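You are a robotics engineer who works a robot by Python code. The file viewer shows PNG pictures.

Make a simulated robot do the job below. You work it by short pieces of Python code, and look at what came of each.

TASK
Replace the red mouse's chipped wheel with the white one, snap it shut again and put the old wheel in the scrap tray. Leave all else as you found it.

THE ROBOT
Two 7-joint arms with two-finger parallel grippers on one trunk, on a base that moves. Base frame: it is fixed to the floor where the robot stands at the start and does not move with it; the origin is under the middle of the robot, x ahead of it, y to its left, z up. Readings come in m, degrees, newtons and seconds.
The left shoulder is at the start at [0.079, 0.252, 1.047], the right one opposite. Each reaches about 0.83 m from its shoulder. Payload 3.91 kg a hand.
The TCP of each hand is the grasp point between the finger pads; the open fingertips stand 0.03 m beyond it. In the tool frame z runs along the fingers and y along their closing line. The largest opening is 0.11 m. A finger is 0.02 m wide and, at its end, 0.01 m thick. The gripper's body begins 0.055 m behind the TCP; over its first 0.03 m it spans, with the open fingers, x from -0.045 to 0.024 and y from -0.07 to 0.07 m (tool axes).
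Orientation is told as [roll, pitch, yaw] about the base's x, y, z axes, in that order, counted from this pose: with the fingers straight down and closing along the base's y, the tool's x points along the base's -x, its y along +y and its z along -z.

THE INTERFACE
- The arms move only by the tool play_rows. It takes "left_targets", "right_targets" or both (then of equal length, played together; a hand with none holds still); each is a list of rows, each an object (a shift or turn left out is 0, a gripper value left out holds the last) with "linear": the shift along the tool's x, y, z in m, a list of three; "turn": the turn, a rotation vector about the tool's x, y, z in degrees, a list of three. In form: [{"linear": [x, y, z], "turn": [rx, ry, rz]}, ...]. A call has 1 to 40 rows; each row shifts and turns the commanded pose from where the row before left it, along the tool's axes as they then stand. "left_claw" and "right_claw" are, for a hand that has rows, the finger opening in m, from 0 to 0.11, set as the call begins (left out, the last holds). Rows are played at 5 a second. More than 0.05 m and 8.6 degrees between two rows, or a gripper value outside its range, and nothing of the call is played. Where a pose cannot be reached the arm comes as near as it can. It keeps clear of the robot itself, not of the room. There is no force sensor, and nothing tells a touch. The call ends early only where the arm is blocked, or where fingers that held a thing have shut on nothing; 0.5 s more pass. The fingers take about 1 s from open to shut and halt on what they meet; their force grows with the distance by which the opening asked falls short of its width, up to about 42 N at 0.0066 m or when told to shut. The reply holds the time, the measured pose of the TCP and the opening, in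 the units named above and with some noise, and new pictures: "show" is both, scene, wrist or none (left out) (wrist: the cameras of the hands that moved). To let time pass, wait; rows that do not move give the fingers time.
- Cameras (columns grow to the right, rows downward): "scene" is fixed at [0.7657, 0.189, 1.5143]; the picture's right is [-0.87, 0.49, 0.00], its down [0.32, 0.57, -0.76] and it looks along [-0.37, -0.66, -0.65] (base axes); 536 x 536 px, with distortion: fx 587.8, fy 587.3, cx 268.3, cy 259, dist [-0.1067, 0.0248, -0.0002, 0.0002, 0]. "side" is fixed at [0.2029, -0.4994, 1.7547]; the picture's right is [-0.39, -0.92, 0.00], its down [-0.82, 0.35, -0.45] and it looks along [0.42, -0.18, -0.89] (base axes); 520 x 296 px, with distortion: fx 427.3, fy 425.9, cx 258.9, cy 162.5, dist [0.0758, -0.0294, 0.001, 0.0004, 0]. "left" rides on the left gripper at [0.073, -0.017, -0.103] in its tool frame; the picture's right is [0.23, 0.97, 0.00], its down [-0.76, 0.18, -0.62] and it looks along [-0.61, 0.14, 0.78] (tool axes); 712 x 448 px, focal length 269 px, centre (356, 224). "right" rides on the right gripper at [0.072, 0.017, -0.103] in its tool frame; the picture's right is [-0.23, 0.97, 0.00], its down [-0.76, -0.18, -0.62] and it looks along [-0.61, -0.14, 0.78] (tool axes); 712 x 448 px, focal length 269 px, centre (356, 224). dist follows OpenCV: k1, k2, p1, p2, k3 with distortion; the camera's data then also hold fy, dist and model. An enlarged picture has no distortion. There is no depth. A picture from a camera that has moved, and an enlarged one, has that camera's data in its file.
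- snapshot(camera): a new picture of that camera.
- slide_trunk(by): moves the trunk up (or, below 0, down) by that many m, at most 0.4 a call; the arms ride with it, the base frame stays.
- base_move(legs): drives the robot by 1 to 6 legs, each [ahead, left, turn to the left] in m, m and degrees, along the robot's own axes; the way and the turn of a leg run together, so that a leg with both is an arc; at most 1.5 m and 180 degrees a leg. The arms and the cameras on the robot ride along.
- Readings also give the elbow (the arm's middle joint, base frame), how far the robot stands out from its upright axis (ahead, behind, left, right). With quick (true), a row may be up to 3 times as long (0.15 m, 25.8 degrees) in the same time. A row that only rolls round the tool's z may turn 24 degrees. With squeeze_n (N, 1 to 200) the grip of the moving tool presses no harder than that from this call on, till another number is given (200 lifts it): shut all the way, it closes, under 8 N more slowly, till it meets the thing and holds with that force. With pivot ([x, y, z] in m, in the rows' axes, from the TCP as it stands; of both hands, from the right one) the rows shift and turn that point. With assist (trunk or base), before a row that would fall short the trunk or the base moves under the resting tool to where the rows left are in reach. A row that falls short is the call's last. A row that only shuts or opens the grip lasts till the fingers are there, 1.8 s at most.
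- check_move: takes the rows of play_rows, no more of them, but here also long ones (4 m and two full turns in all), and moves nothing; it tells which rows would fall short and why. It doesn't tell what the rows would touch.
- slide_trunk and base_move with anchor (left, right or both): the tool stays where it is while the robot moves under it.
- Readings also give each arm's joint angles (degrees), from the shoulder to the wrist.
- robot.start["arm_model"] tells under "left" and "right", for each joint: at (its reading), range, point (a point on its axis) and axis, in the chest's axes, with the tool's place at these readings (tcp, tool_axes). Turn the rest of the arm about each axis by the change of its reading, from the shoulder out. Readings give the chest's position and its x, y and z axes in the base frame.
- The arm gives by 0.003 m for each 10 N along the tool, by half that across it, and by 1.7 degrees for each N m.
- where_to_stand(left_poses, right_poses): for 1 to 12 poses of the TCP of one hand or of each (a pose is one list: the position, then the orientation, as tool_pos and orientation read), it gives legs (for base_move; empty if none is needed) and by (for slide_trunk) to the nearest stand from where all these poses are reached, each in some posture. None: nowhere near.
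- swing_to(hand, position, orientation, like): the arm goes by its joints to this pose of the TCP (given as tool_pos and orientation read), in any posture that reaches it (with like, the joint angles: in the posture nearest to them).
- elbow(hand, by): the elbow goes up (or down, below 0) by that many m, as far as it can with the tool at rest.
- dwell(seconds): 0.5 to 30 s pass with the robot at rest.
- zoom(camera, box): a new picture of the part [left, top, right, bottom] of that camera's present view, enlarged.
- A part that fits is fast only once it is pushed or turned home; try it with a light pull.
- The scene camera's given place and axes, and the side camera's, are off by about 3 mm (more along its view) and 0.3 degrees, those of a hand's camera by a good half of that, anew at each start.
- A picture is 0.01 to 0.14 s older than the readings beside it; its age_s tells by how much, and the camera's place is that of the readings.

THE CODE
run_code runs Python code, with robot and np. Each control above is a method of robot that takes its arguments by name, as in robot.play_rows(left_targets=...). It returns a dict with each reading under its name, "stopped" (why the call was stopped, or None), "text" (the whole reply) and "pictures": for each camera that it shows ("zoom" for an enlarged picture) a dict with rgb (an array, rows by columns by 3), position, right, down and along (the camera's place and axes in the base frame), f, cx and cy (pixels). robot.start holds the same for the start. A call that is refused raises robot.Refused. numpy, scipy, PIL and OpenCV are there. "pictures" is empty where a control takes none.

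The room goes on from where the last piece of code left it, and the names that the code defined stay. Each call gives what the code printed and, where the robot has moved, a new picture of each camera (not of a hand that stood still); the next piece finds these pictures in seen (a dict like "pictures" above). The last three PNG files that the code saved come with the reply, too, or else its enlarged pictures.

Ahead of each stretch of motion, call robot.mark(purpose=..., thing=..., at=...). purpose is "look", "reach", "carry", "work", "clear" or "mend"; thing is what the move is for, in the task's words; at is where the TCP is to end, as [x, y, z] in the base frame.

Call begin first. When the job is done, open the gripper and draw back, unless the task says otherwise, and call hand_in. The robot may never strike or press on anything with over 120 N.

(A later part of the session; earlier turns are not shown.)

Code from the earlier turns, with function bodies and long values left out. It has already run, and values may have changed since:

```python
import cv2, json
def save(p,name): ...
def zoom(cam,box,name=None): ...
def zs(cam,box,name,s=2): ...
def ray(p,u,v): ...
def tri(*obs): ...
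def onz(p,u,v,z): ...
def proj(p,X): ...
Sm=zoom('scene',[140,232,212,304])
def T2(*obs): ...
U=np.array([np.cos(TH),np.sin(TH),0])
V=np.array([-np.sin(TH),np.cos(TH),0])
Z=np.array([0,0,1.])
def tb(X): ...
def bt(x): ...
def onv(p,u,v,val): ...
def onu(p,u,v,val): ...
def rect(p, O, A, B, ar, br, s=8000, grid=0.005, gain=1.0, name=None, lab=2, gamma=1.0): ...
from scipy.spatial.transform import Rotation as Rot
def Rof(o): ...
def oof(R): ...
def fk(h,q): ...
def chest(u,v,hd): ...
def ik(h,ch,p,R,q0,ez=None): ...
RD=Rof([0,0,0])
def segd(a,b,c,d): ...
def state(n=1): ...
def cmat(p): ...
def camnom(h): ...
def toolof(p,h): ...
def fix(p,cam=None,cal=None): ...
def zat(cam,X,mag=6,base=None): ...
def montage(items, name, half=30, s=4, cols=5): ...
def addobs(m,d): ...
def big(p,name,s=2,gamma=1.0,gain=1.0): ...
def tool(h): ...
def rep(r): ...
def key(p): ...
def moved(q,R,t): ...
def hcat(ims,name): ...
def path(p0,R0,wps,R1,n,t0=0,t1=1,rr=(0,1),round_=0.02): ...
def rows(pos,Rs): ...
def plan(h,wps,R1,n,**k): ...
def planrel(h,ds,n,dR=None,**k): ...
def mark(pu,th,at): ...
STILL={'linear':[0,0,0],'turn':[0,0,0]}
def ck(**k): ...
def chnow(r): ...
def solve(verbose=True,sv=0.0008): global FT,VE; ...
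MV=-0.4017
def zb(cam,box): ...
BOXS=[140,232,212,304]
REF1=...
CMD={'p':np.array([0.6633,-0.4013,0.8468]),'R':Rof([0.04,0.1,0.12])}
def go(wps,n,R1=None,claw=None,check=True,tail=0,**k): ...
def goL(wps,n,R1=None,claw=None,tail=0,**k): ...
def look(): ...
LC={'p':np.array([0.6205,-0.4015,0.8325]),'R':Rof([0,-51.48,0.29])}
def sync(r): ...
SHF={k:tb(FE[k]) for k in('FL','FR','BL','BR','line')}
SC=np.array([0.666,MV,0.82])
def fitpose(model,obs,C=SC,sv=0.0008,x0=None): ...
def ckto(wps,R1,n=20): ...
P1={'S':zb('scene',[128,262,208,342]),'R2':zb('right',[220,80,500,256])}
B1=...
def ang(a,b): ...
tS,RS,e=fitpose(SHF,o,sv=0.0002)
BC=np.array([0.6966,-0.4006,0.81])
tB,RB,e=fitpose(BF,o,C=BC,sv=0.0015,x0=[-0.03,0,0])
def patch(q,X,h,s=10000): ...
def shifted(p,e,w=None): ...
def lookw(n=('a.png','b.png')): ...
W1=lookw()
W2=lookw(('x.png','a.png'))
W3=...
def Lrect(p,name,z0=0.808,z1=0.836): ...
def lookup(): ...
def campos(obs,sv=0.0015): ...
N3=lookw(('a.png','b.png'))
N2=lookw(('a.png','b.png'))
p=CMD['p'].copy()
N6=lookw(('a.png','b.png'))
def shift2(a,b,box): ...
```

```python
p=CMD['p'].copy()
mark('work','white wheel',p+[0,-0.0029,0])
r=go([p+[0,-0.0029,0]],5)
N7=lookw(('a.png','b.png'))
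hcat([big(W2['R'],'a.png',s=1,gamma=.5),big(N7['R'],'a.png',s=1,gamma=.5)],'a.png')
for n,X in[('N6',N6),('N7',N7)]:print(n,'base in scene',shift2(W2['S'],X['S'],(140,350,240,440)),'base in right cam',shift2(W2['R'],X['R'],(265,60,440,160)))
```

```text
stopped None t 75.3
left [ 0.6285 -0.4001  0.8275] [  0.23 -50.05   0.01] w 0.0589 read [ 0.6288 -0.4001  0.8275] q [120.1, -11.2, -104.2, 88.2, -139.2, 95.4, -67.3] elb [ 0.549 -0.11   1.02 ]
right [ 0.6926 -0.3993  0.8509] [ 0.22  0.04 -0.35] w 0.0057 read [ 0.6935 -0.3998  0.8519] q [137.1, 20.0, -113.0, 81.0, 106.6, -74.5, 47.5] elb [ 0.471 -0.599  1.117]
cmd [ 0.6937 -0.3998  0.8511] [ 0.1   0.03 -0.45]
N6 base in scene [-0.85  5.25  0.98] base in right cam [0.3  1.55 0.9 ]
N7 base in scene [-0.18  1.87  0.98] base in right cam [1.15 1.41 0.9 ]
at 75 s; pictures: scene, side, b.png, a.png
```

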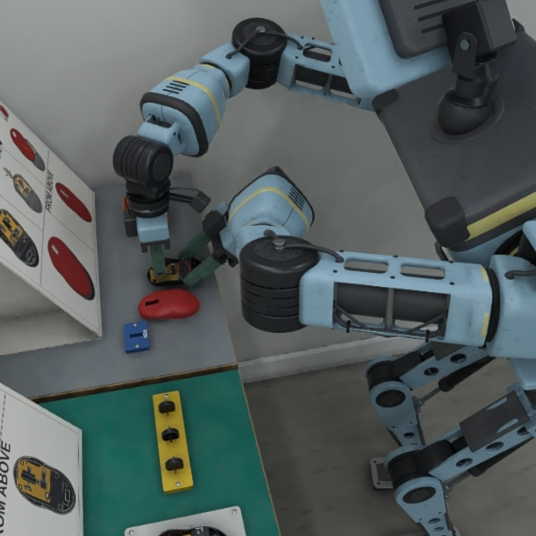

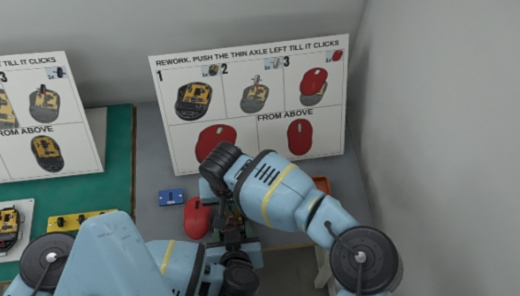

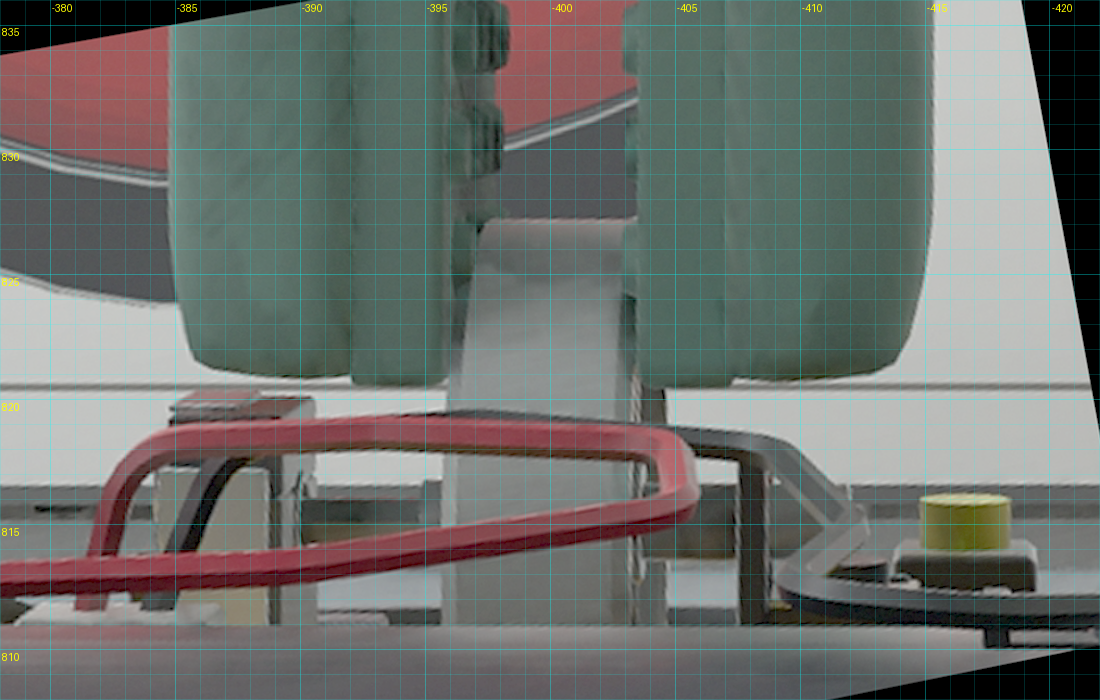

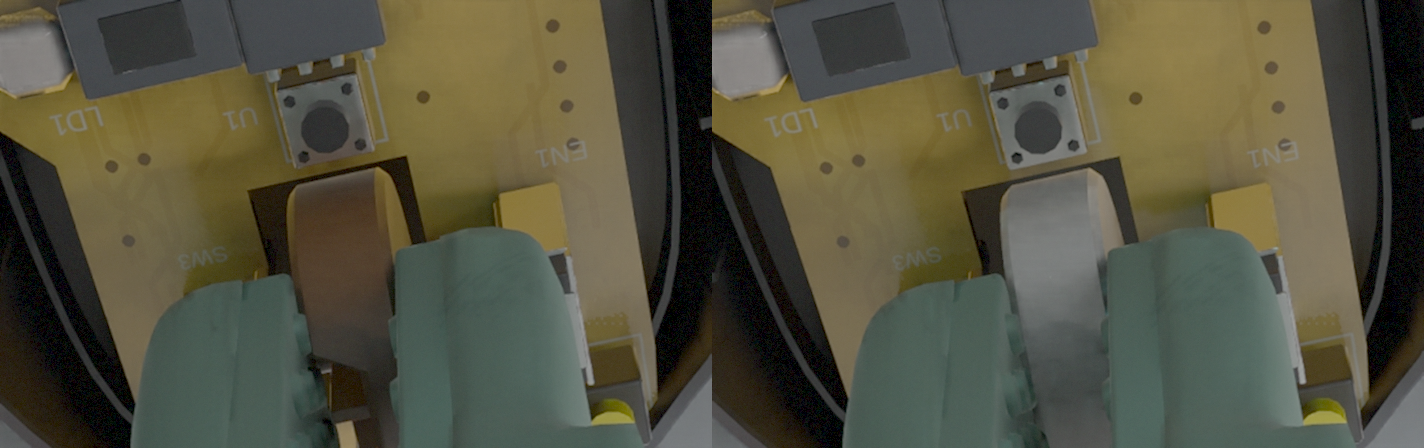

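```python
p=CMD['p'].copy()
r=go([p+[0,-0.0006,0]],2)
N8=lookw(('a.png','b.png'))
hcat([big(W2['R'],'a.png',s=1,gamma=.5),big(N8['R'],'a.png',s=1,gamma=.5)],'a.png')
for n,X in[('N7',N7),('N8',N8)]:print(n,'base in scene',shift2(W2['S'],X['S'],(140,350,240,440)),'base in right cam',shift2(W2['R'],X['R'],(265,60,440,160)))
```

```text
stopped None t 75.8
left [ 0.6283 -0.4003  0.8275] [  0.21 -50.03   0.  ] w 0.0589 read [ 0.6288 -0.4003  0.8275] q [120.1, -11.2, -104.1, 88.2, -139.2, 95.4, -67.3] elb [ 0.55  -0.109  1.022]
right [ 0.6925 -0.3996  0.8509] [ 0.25  0.03 -0.37] w 0.0057 read [ 0.6933 -0.4001  0.8519] q [137.1, 20.0, -113.0, 81.1, 106.5, -74.4, 47.5] elb [ 0.471 -0.599  1.117]
cmd [ 0.6937 -0.4004  0.8511] [ 0.1   0.03 -0.45]
N7 base in scene [-0.18  1.87  0.98] base in right cam [1.15 1.41 0.9 ]
N8 base in scene [0.42 0.44 0.98] base in right cam [1.23 1.43 0.9 ]
at 76 s; pictures: scene, side, b.png, a.png
```

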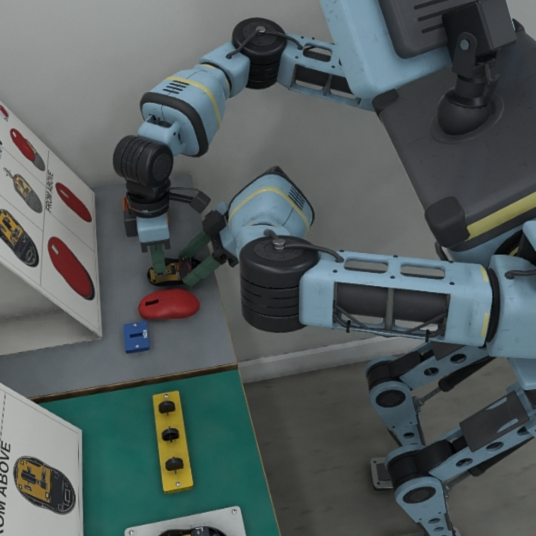

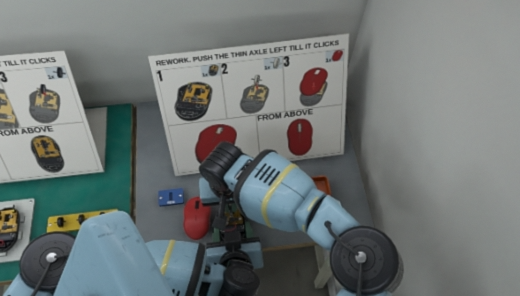

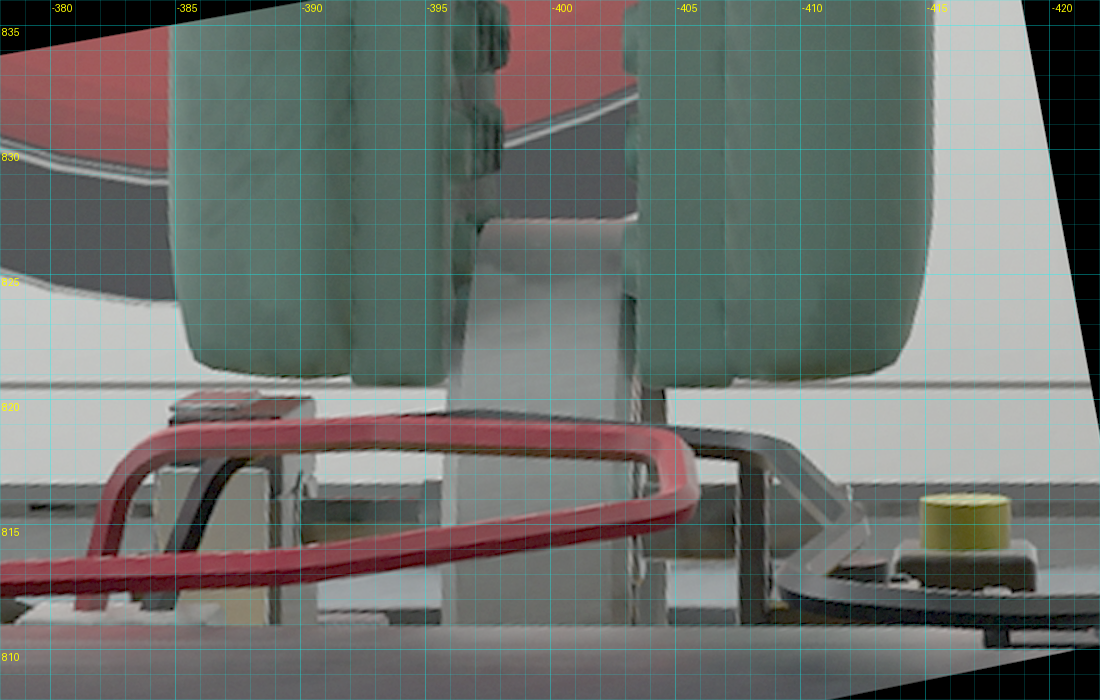

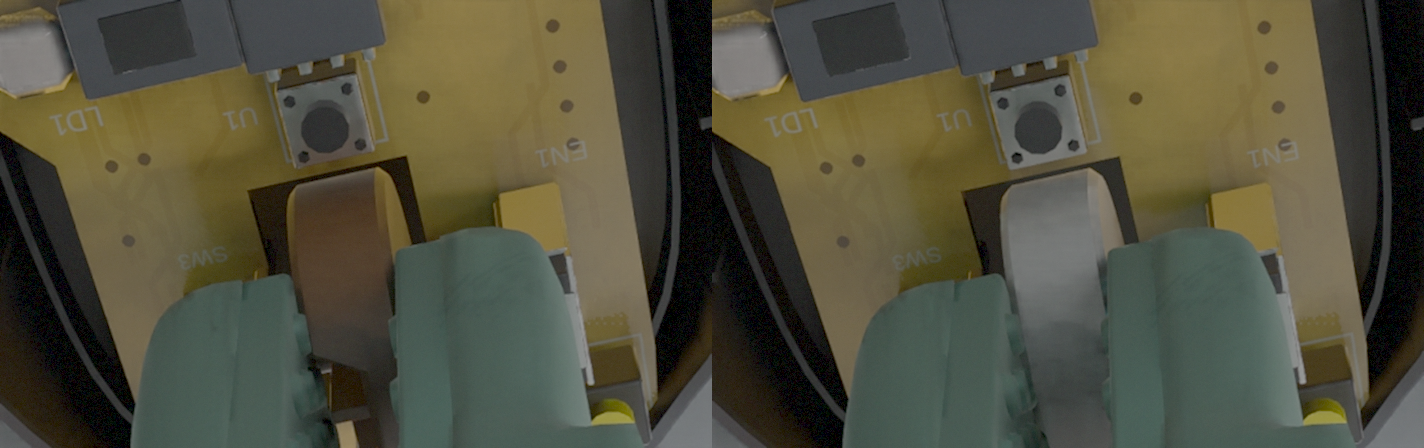

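```python
p=CMD['p'].copy()
mark('clear','white wheel',p+[0,0.001,0])
r=go([p+[0,0.001,0]],1,claw=0.016,tail=2,check=False)
GR=np.array([0.662,MV,0.8475])
RSp=Rot.from_euler('xyz',[0,-2.0,-6.4],degrees=True).as_matrix()
G1=SC+tS+RSp@(GR-SC);print(G1)
CMD['p']=np.array([0.6938,-0.4003,0.8515]);CMD['R']=tool('right')[1]
pos,Rs=path(CMD['p'],CMD['R'],[CMD['p']+[0,0,0.024],G1+[0,0,0.04],G1+[-0.0007,0,0.022]],RSp@RD,12,round_=0.014,rr=(0.2,0.8));rr_=rows(pos,Rs)
LC['p'],LC['R']=tool('left')
lpos,lRs=path(LC['p'],LC['R'],[LC['p']+[-0.002,0,0.003],LC['p']+[-0.022,0,0.006]],None,12,t0=0.35,t1=0.8,round_=0.002);lr=rows(lpos,lRs)
c=ck(left_targets=lr,right_targets=rr_);print(c)
if c.startswith('every'):
    mark('reach','red shell of the mouse',G1)
    r=robot.play_rows(left_targets=lr,right_targets=rr_,left_claw=0.069,right_claw=0.069);rep(r)
    CMD['p'],CMD['R']=pos[-1],Rs[-1];LC['p'],LC['R']=lpos[-1],lRs[-1]
    G={'R2':zb('right',[220,60,500,236]),'S':zb('scene',[128,262,208,342]),'L':zat('left',bt([0.694,-0.402,0.818]),8)}
    big(G['R2'],'a.png',gamma=.6);big(G['S'],'b.png',gamma=.7);big(G['L'],'c.png',gamma=.6)
```

```text
stopped None t 76.5
left [ 0.6276 -0.3997  0.8288] [  0.22 -49.92  -0.21] w 0.0589 read [ 0.6287 -0.4001  0.8289] q [120.1, -11.1, -104.1, 88.3, -139.2, 95.3, -67.4] elb [ 0.551 -0.106  1.027]
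right [ 0.6935 -0.4002  0.8502] [ 0.35  0.05 -0.38] w 0.0158 read [ 0.6922 -0.4007  0.8508] q [137.0, 20.0, -113.1, 81.1, 106.4, -74.3, 47.6] elb [ 0.471 -0.599  1.117]
cmd [ 0.6937 -0.3994  0.8511] [ 0.1   0.03 -0.45]
[ 0.6822 -0.32    0.8359]
every row is in reach
stopped None t 79.2
left [ 0.6062 -0.4003  0.8337] [  0.2  -49.9    0.07] w 0.0688 read [ 0.6056 -0.4014  0.8332] q [120.2, -12.2, -103.8, 91.0, -138.5, 98.5, -65.0] elb [ 0.548 -0.112  1.026]
right [ 0.6812 -0.3198  0.8576] [-0.17 -2.11 -6.6 ] w 0.0692 read [ 0.6823 -0.3202  0.8565] q [137.4, 10.9, -111.5, 81.4, 105.4, -73.5, 63.5] elb [ 0.485 -0.551  1.122]
at 79 s; pictures: scene, right, left, side, a.png, b.png, c.png
```

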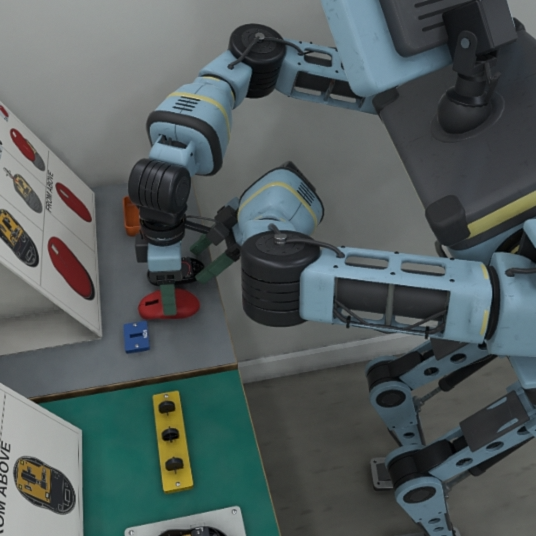

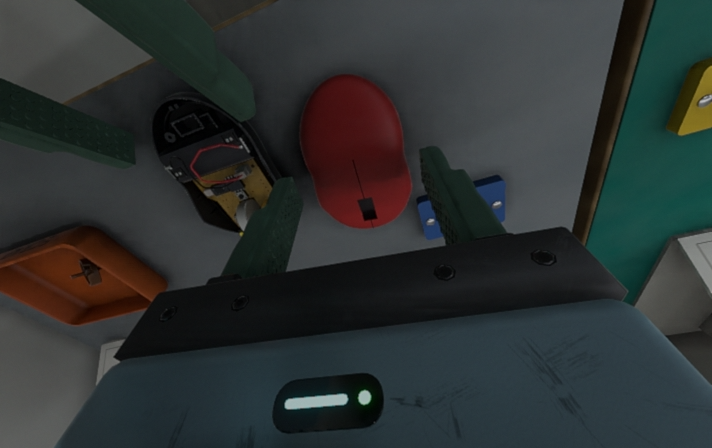

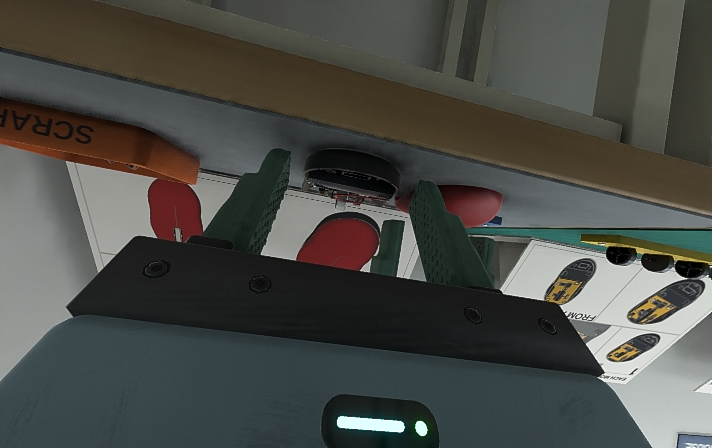

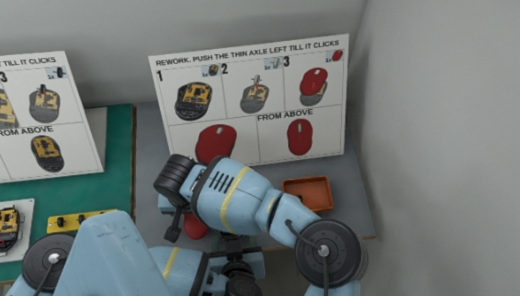

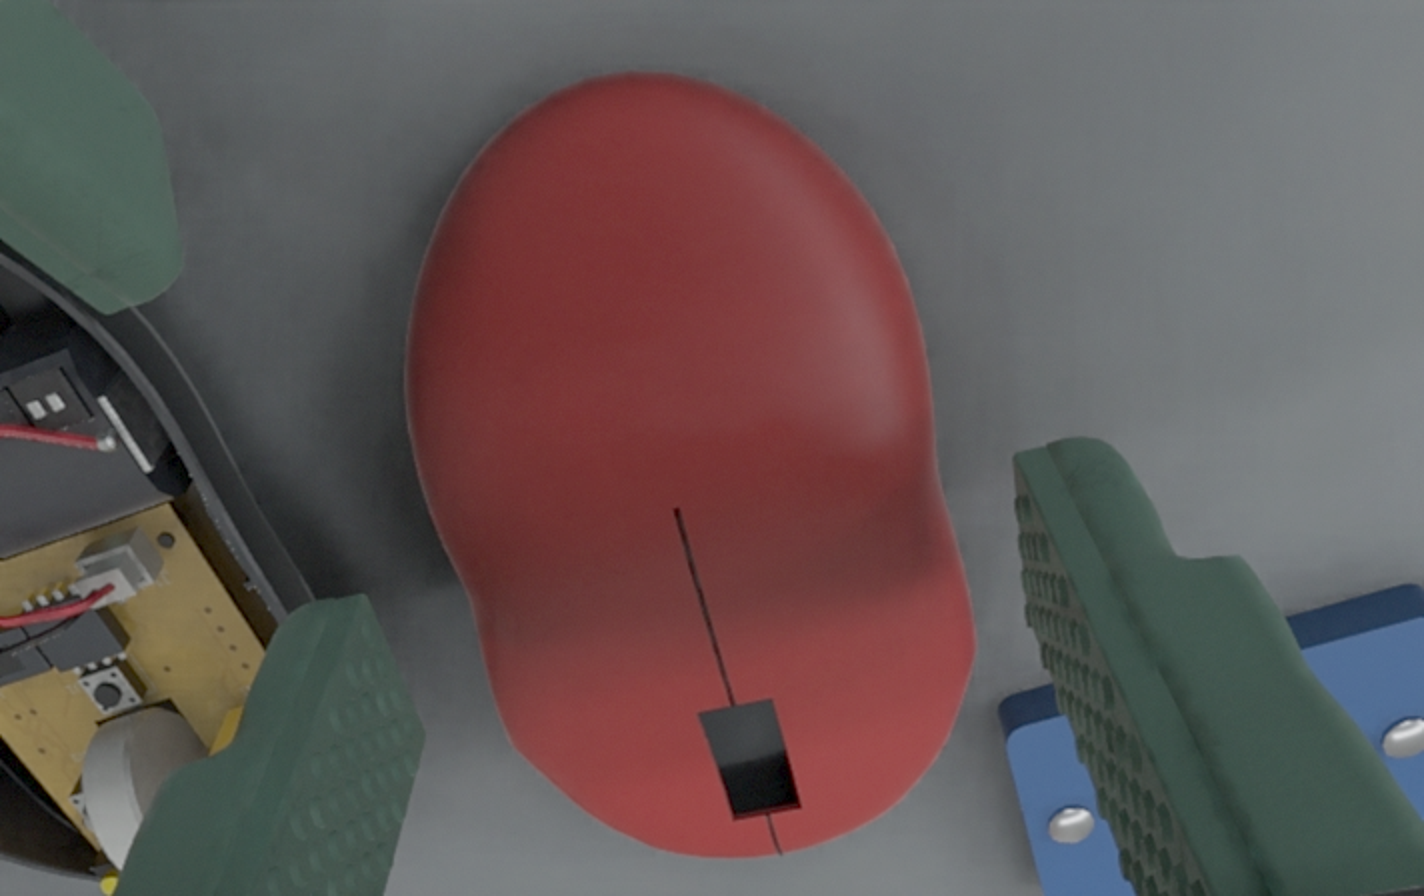

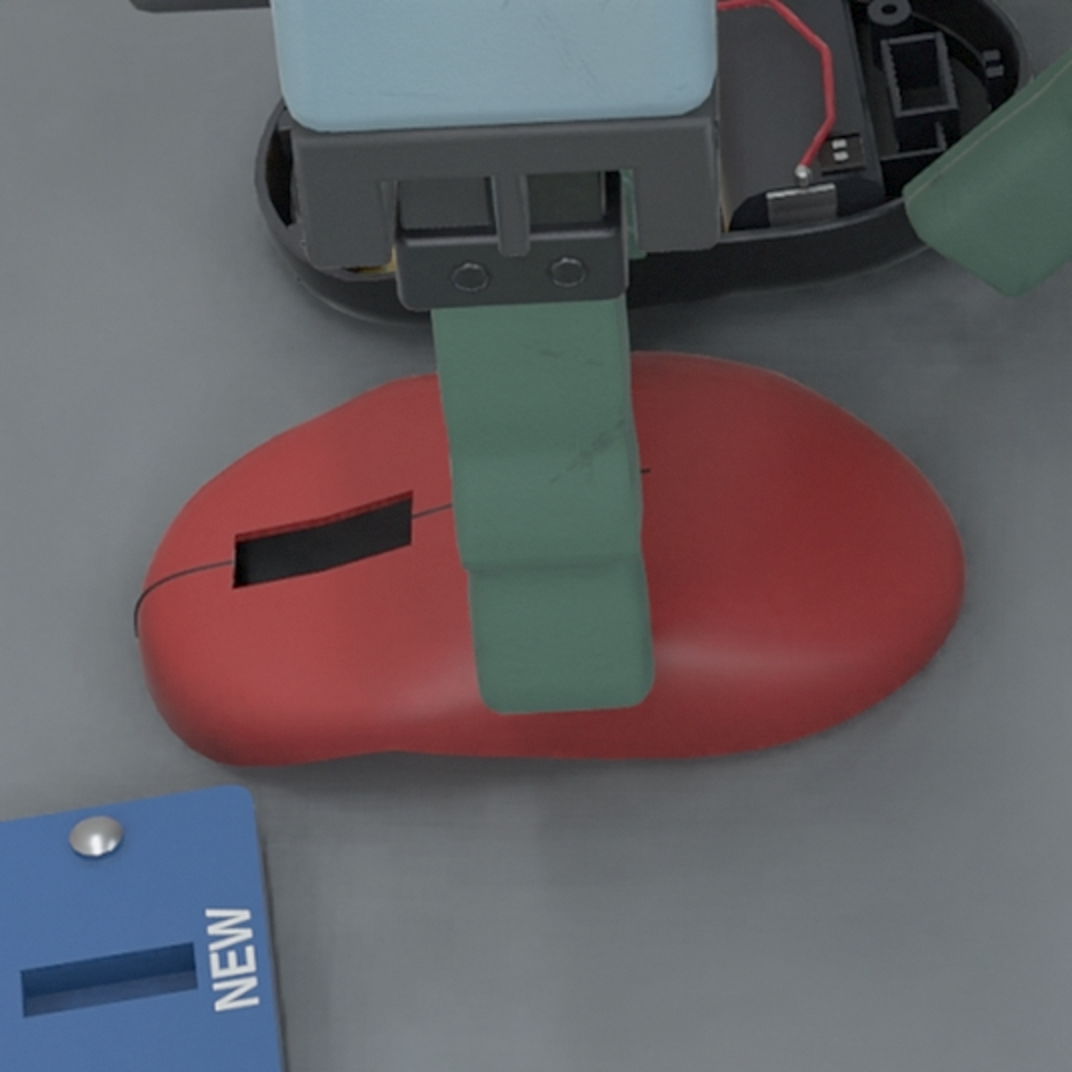

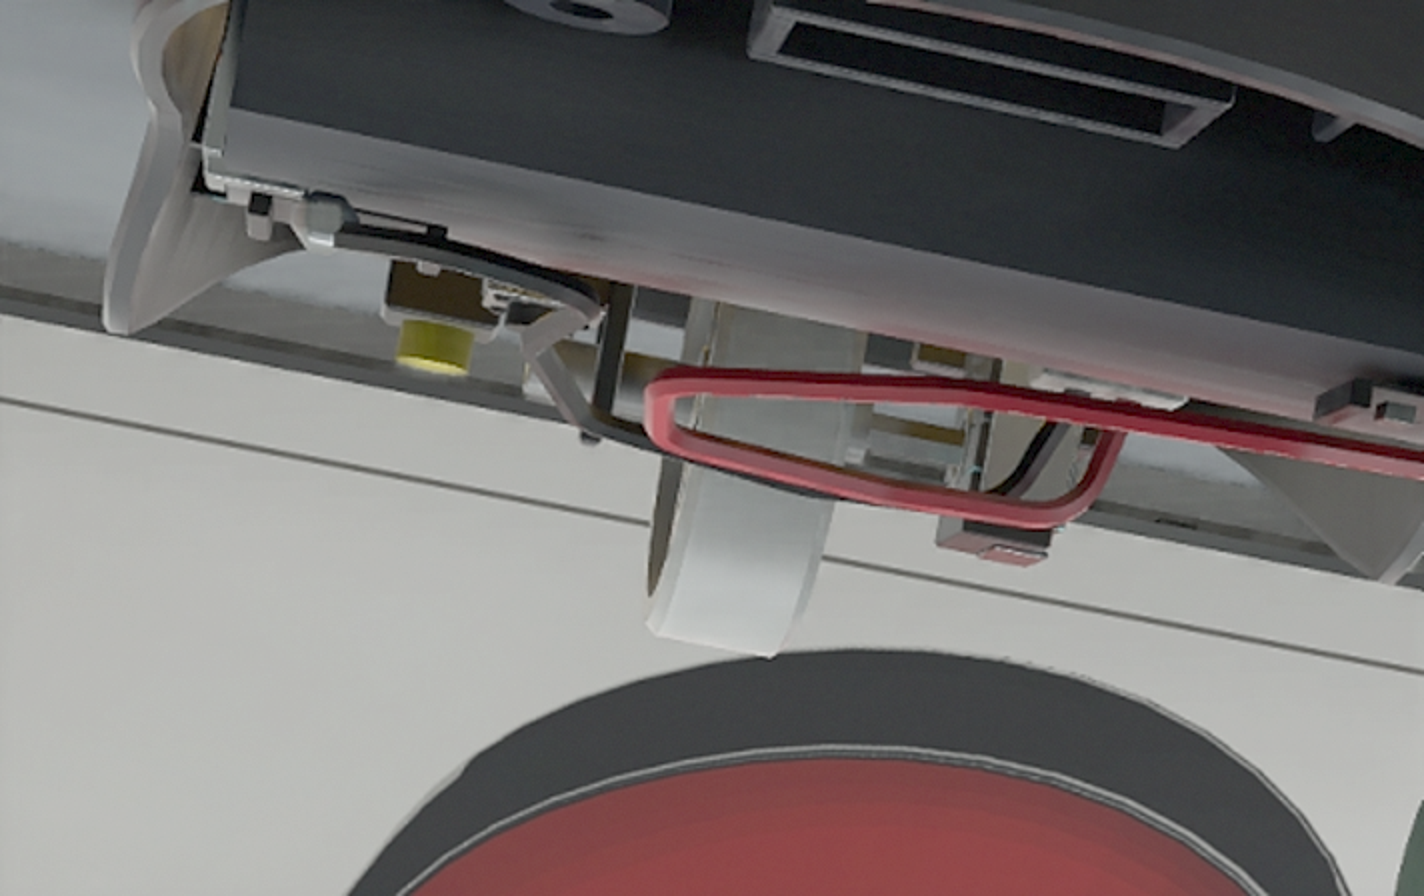

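```python
def ob(p,d,s=2): return [(n,p,u/s,v/s) for n,(u,v) in d.items()]
print('REF1');t1,R1_,e1=fitpose(SHF,ob(REF1['S'],dict(FL=(195,563),FR=(189,511),BL=(381,498),BR=(374,446)))+ob(REF1['R2'],dict(FL=(809,807),FR=(734,820),BL=(781,696),BR=(697,710),line=(676,493))))
tp1=REF1['pose'][0]+e1;print(tp1)
print('now');t2,R2_,e2=fitpose(SHF,ob(G['S'],dict(FL=(233,588),FR=(235,536),BL=(411,543),BR=(413,490),line=(650,470)))+ob(G['R2'],dict(FL=(801,808),FR=(733,820),BL=(773,700),BR=(699,713),line=(677,508),screwR=(1071,824))))
tp2=tool('right')[0]+e2;print(tp2)
print('P1');t3,R3_,e3=fitpose(SHF,ob(P1['S'],dict(FL=(234,587),FR=(236,535),BL=(412,542),BR=(414,490),line=(651,470)))+ob(P1['R2'],dict(FL=(811,812),FR=(736,825),BL=(782,698),BR=(699,712),line=(676,491))))
print(SC+t2+R2_@(GR-SC))
```

```text
REF1
t mm [0.01 0.56 0.29] rot [ 0.2  -0.03 -0.26] sd [0.09 0.74 0.69] [0.87 0.35 0.26] view err [ 0.36 -0.14  0.19] rms 0.45
[ 0.6635 -0.4014  0.8472]
now
t mm [ 21.01  81.57 -10.89] rot [ 0.96 -1.67 -6.55] sd [0.09 0.33 0.31] [0.97 0.3  0.27] view err [0.38 0.21 0.09] rms 0.59
[ 0.6816 -0.3196  0.8577]
P1
t mm [20.83 82.4  -9.96] rot [ 0.69 -1.57 -6.5 ] sd [0.1  0.73 0.72] [0.91 0.3  0.25] view err [-0.75  0.01 -0.12] rms 0.63
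[ 0.6822 -0.3201  0.8365]
at 79 s; pictures: none, as the robot has not moved
```

```python
now=lambda X:BC+tB+RB@(X-BC)
for n,a,b,dv in [('speck',(410,786),(800,938),0.027),('kink',(394,708),(752,786),0.0312),('spoke',(284,492),(558,346),-0.0027)]:
    A_=tb(onv(fix(Sm),a[0]/2,a[1]/2,MV+dv));B_=now(tb(onv(fix(B1['S2']),b[0]/2,b[1]/2,-0.4010+dv)));print(n,A_,B_,(B_-A_)*1000)
CMD['p'],CMD['R']=tp2.copy(),tool('right')[1]
G1=np.array([0.6822,-0.3199,0.8364])
mark('reach','red shell of the mouse',G1)
r=go([G1],6,R1=Rof([0,-1.6,-6.4]))
r=robot.play_rows(right_targets=[STILL],right_claw=0.0,squeeze_n=38);rep(r)
G2={'R2':zb('right',[220,80,500,256])}
hcat([big(REF1['R2'],'a.png',s=1,gamma=.6),big(G2['R2'],'a.png',s=1,gamma=.6)],'a.png')
```

```text
speck [ 0.6844 -0.3747  0.8026] [ 0.6845 -0.3732  0.8016] [ 0.0801  1.5229 -0.9486]
kink [ 0.6849 -0.3705  0.8192] [ 0.6854 -0.3689  0.8182] [ 0.4954  1.5751 -0.9981]
spoke [ 0.6938 -0.4044  0.8257] [ 0.6936 -0.4027  0.8253] [-0.2341  1.6578 -0.4222]
stopped None t 80.7
left [ 0.6062 -0.4003  0.8337] [  0.2  -49.9    0.07] w 0.0688 read [ 0.6056 -0.4014  0.8333] q [120.2, -12.2, -103.8, 91.0, -138.5, 98.5, -65.0] elb [ 0.548 -0.112  1.026]
right [ 0.6815 -0.3192  0.8366] [-0.25 -1.48 -6.56] w 0.0692 read [ 0.6824 -0.3195  0.8358] q [135.2, 10.6, -112.1, 80.5, 104.1, -72.4, 63.3] elb [ 0.488 -0.549  1.106]
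cmd [ 0.6822 -0.3199  0.8364] [ 0.  -1.6 -6.4]
stopped None t 81.7
left [ 0.6062 -0.4003  0.8337] [  0.2  -49.9    0.08] w 0.0688 read [ 0.6056 -0.4014  0.8333] q [120.2, -12.2, -103.8, 91.0, -138.5, 98.5, -65.0] elb [ 0.548 -0.112  1.026]
right [ 0.6815 -0.3191  0.8364] [-0.26 -1.49 -6.57] w 0.0599 read [ 0.6824 -0.3195  0.8356] q [135.2, 10.6, -112.1, 80.5, 104.1, -72.4, 63.3] elb [ 0.488 -0.549  1.106]
at 82 s; pictures: scene, right, side, a.png
```

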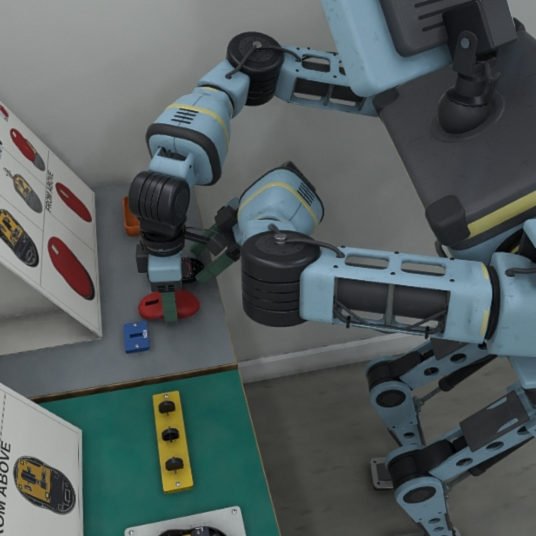

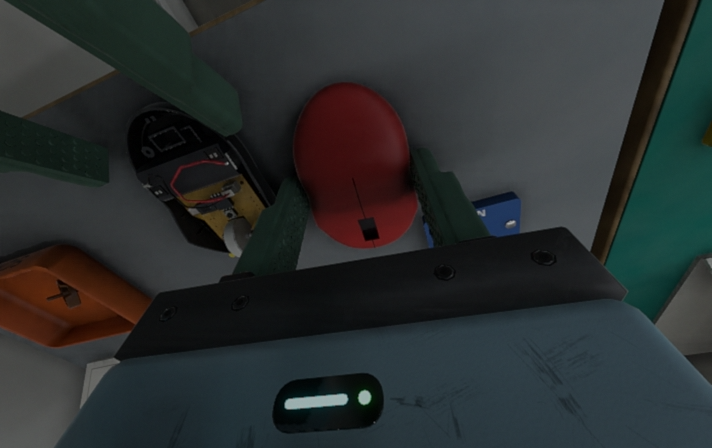

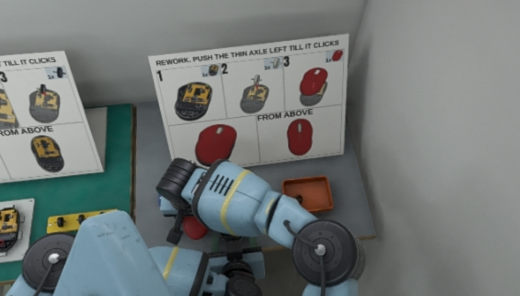

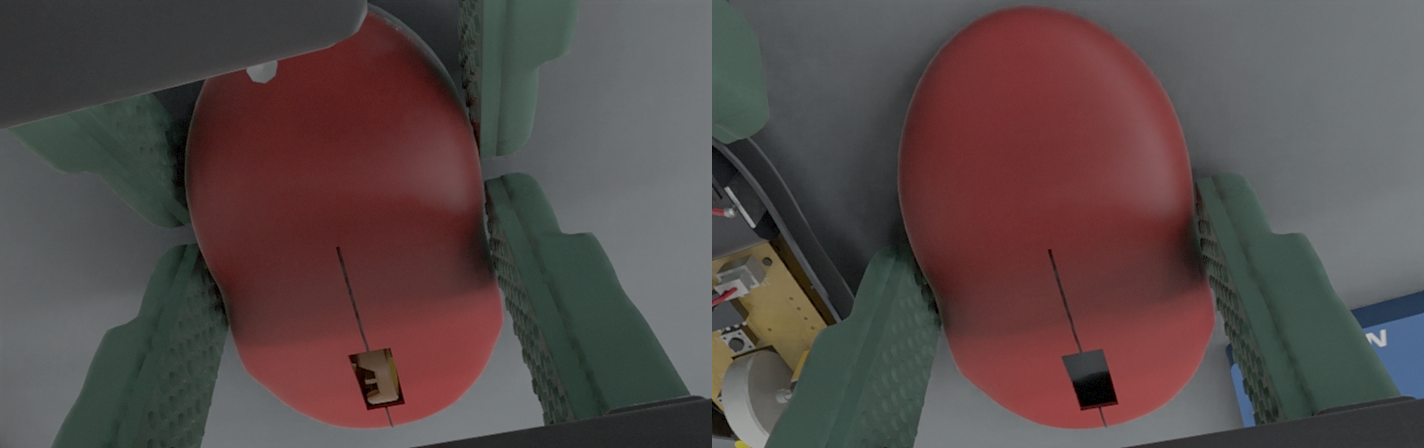

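```python
SEAT=np.array([0.6621,-0.4001,0.8475])
CMD['R']=tool('right')[1]
mark('carry','red shell of the mouse',SEAT)
r=go([G1+[0,0,0.042],SEAT+[0,0,0.031],SEAT+[0,0,0.012]],12,R1=Rof([0,0,-0.4]),round_=0.014,rr=(0.2,0.8))
def lookS():
    A={'R2':zb('right',[220,70,520,259]),'S':zb('scene',BOXS),'L':zat('left',bt([0.64,-0.400,0.817]),4.5)}
    big(A['R2'],'a.png',gamma=.55);big(A['S'],'b.png',gamma=.65)
    rect(fix(A['L']),0.647*U,V,Z,(-0.36,-0.44),(0.79,0.845),s=15000,name='c.png',gamma=0.55,grid=0.001,lab=5);return A
G3=lookS()
```

```text
stopped None t 84.5
left [ 0.6062 -0.4003  0.8337] [  0.2  -49.9    0.08] w 0.0688 read [ 0.6056 -0.4014  0.8333] q [120.4, -12.2, -103.6, 91.1, -138.4, 98.6, -65.1] elb [ 0.55  -0.113  1.026]
right [ 0.6623 -0.4002  0.858 ] [ 0.19 -0.24 -0.26] w 0.0599 read [ 0.6616 -0.4004  0.8589] q [139.0, 23.9, -112.6, 90.5, 104.8, -74.1, 53.1] elb [ 0.458 -0.618  1.123]
cmd [ 0.6621 -0.4001  0.8595] [ 0.   0.  -0.4]
at 85 s; pictures: scene, right, side, a.png, b.png, c.png
```

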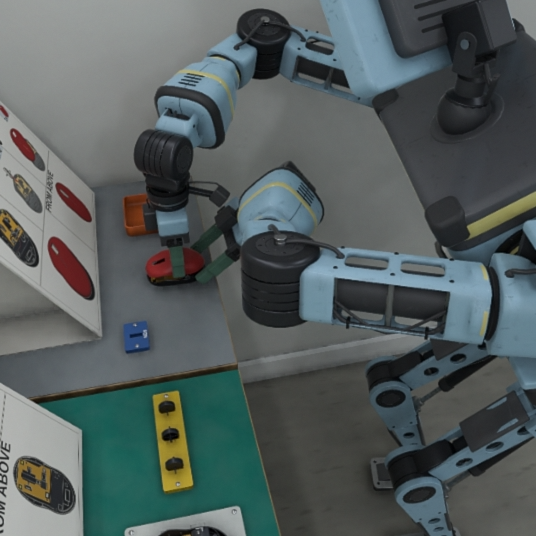

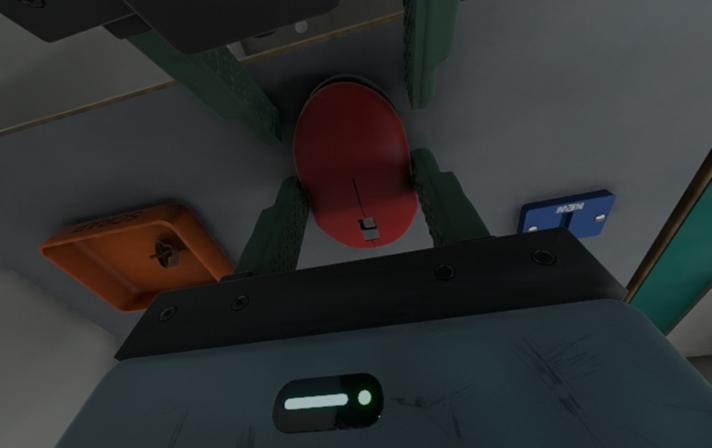

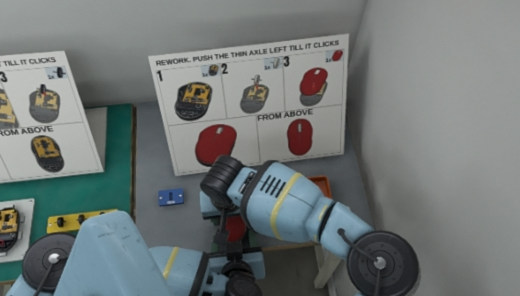

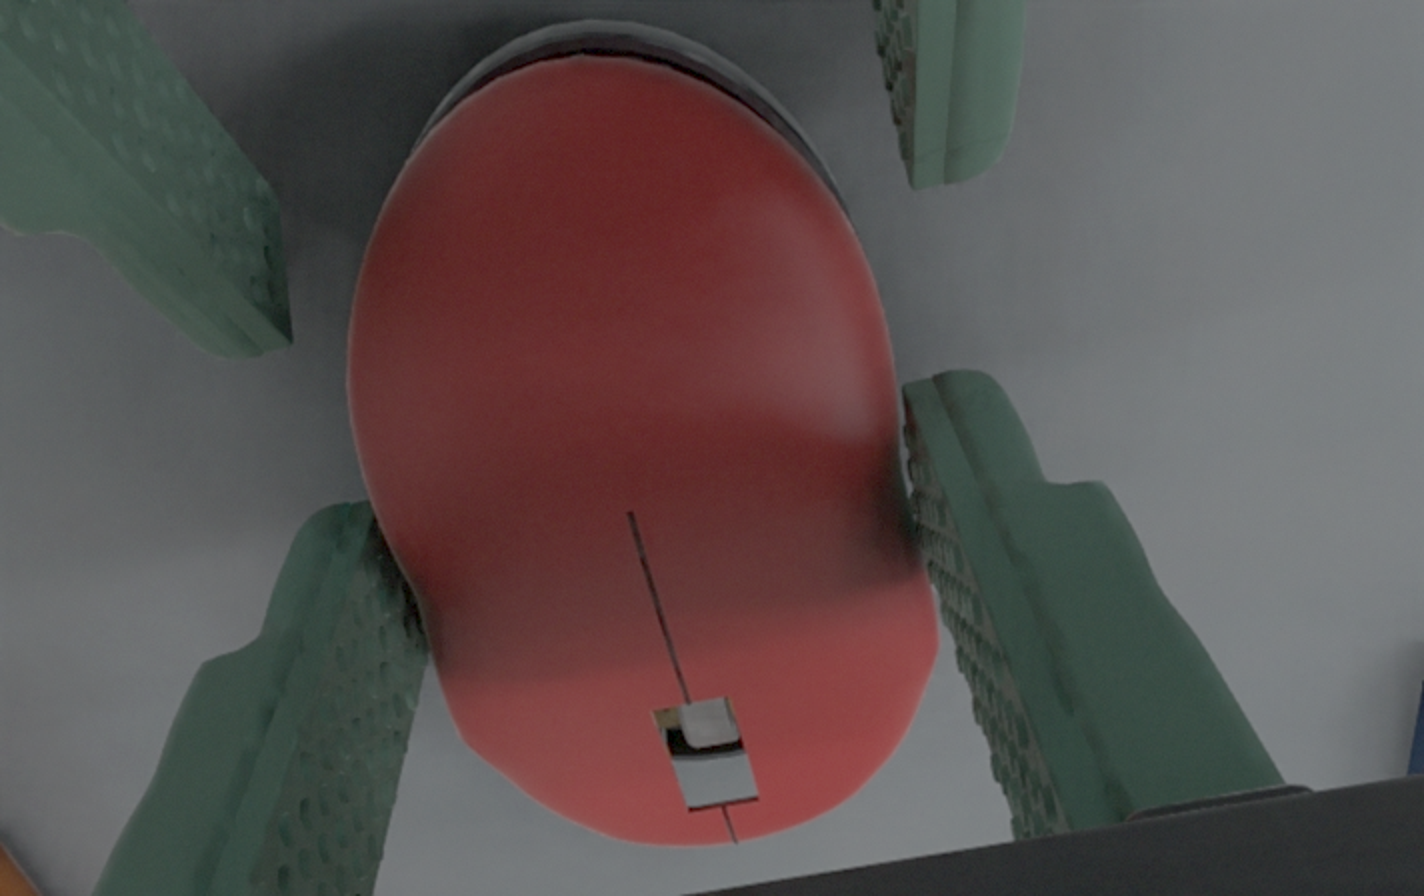

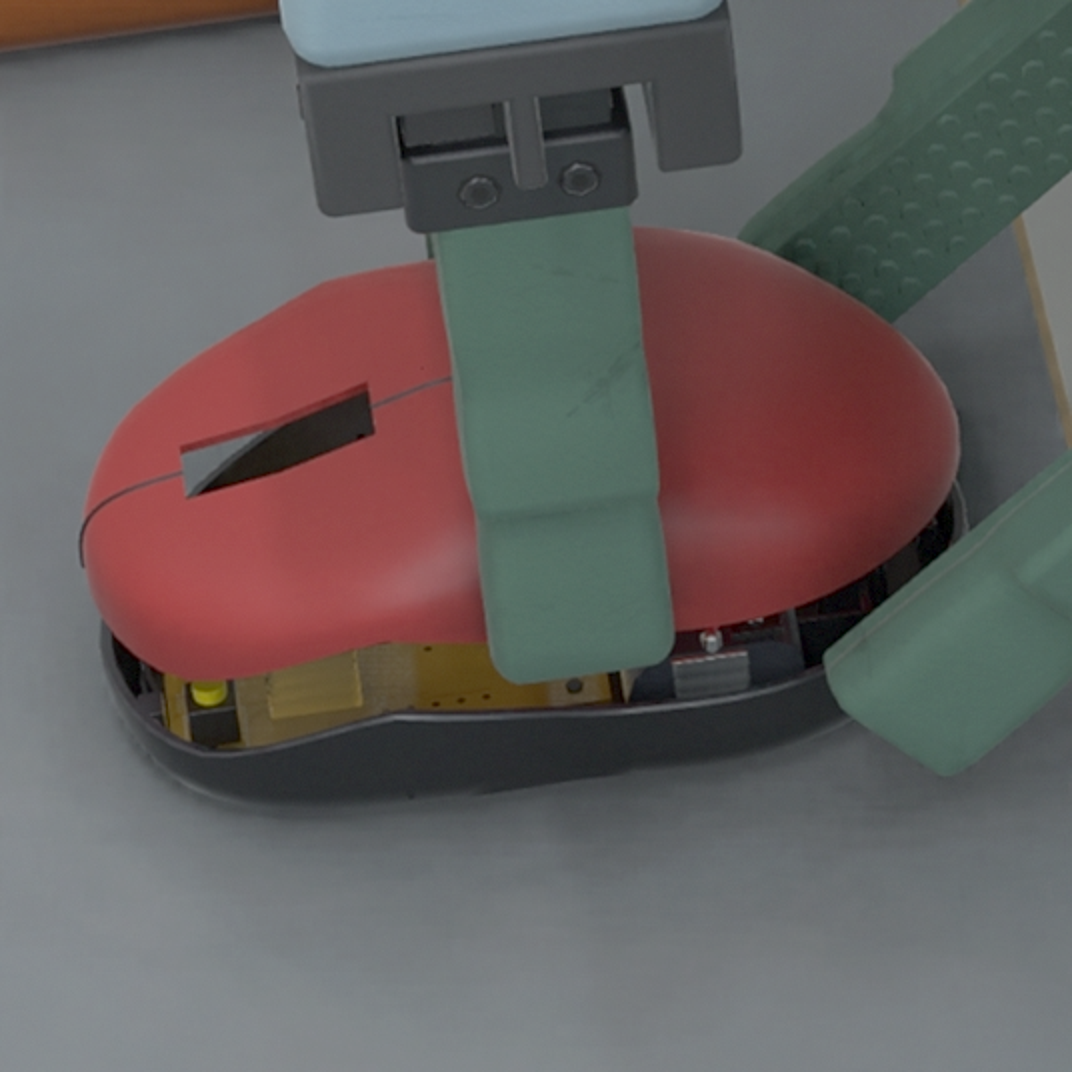

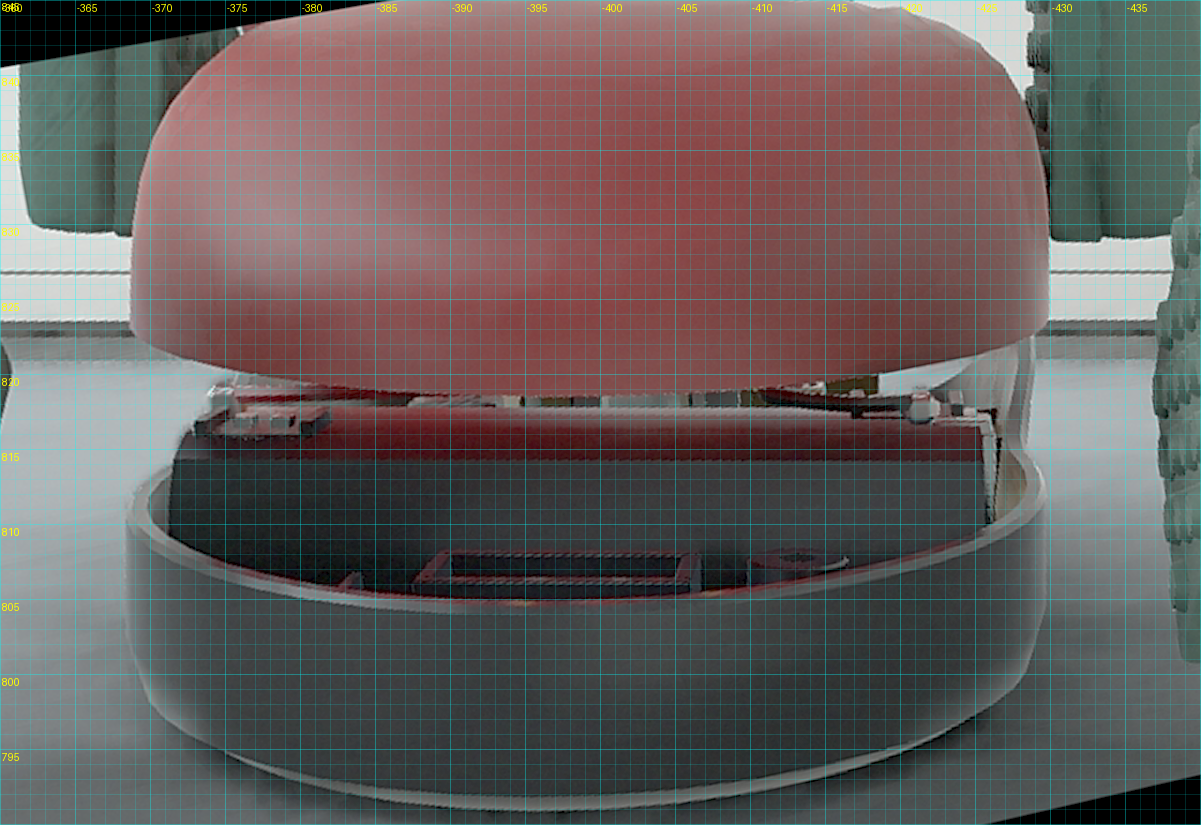

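```python
t4,R4_,e4=fitpose(SHF,ob(G3['S'],dict(FL=(186,499),FR=(181,446),BL=(374,433),BR=(367,381)))+ob(G3['R2'],dict(FL=(758,799),FR=(688,811),BL=(731,697),BR=(652,710),line=(630,512))))
for n,a,b in [('FL',(195,562),(186,499)),('BL',(382,497),(374,433)),('nose',(92,628),(83,566)),('kink',(394,704),(386,641))]:
    dv={'FL':.005,'BL':.005,'nose':0,'kink':.031}[n]
    print(n,(tb(onv(fix(G3['S']),b[0]/2,b[1]/2,MV+dv+0.0013))-tb(onv(fix(Sm),a[0]/2,a[1]/2,MV+dv)))*1000)
print('base speck',(tb(onv(fix(G3['S']),411/2,793/2,MV+.027+0.0015))-tb(onv(fix(Sm),410/2,786/2,MV+.027)))*1000)
du=float(np.clip(0.0001-t4[0],-0.001,0.001));print(du)
p=CMD['p'].copy()
r=go([p+[du,0.0003,-0.003],p+[du,0.0003,-0.0103]],6,round_=0.001)
G4=lookS()
```

```text
t mm [-0.33  1.55 11.45] rot [ 0.44  0.12 -0.15] sd [0.09 0.75 0.69] [0.89 0.35 0.27] view err [ 0.32 -0.31  0.4 ] rms 0.51
FL [-0.2361  1.3    11.1144]
BL [-0.1874  1.3    11.2017]
nose [-0.3226  1.3    11.1119]
kink [-0.1856  1.3    11.1794]
base speck [0.0093 1.5    0.2387]
0.00042781931443579155
stopped None t 85.9
left [ 0.6061 -0.4003  0.8337] [  0.2  -49.9    0.08] w 0.0688 read [ 0.6055 -0.4015  0.8333] q [120.4, -12.2, -103.6, 91.1, -138.4, 98.6, -65.1] elb [ 0.55  -0.113  1.026]
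right [ 0.6644 -0.3989  0.848 ] [ 0.23 -0.14 -0.36] w 0.0599 read [ 0.6629 -0.3991  0.8478] q [137.9, 23.6, -112.8, 90.1, 104.0, -73.4, 53.2] elb [ 0.46  -0.619  1.119]
cmd [ 0.6625 -0.3998  0.8492] [ 0.   0.  -0.4]
at 86 s; pictures: scene, right, side, a.png, b.png, c.png
```

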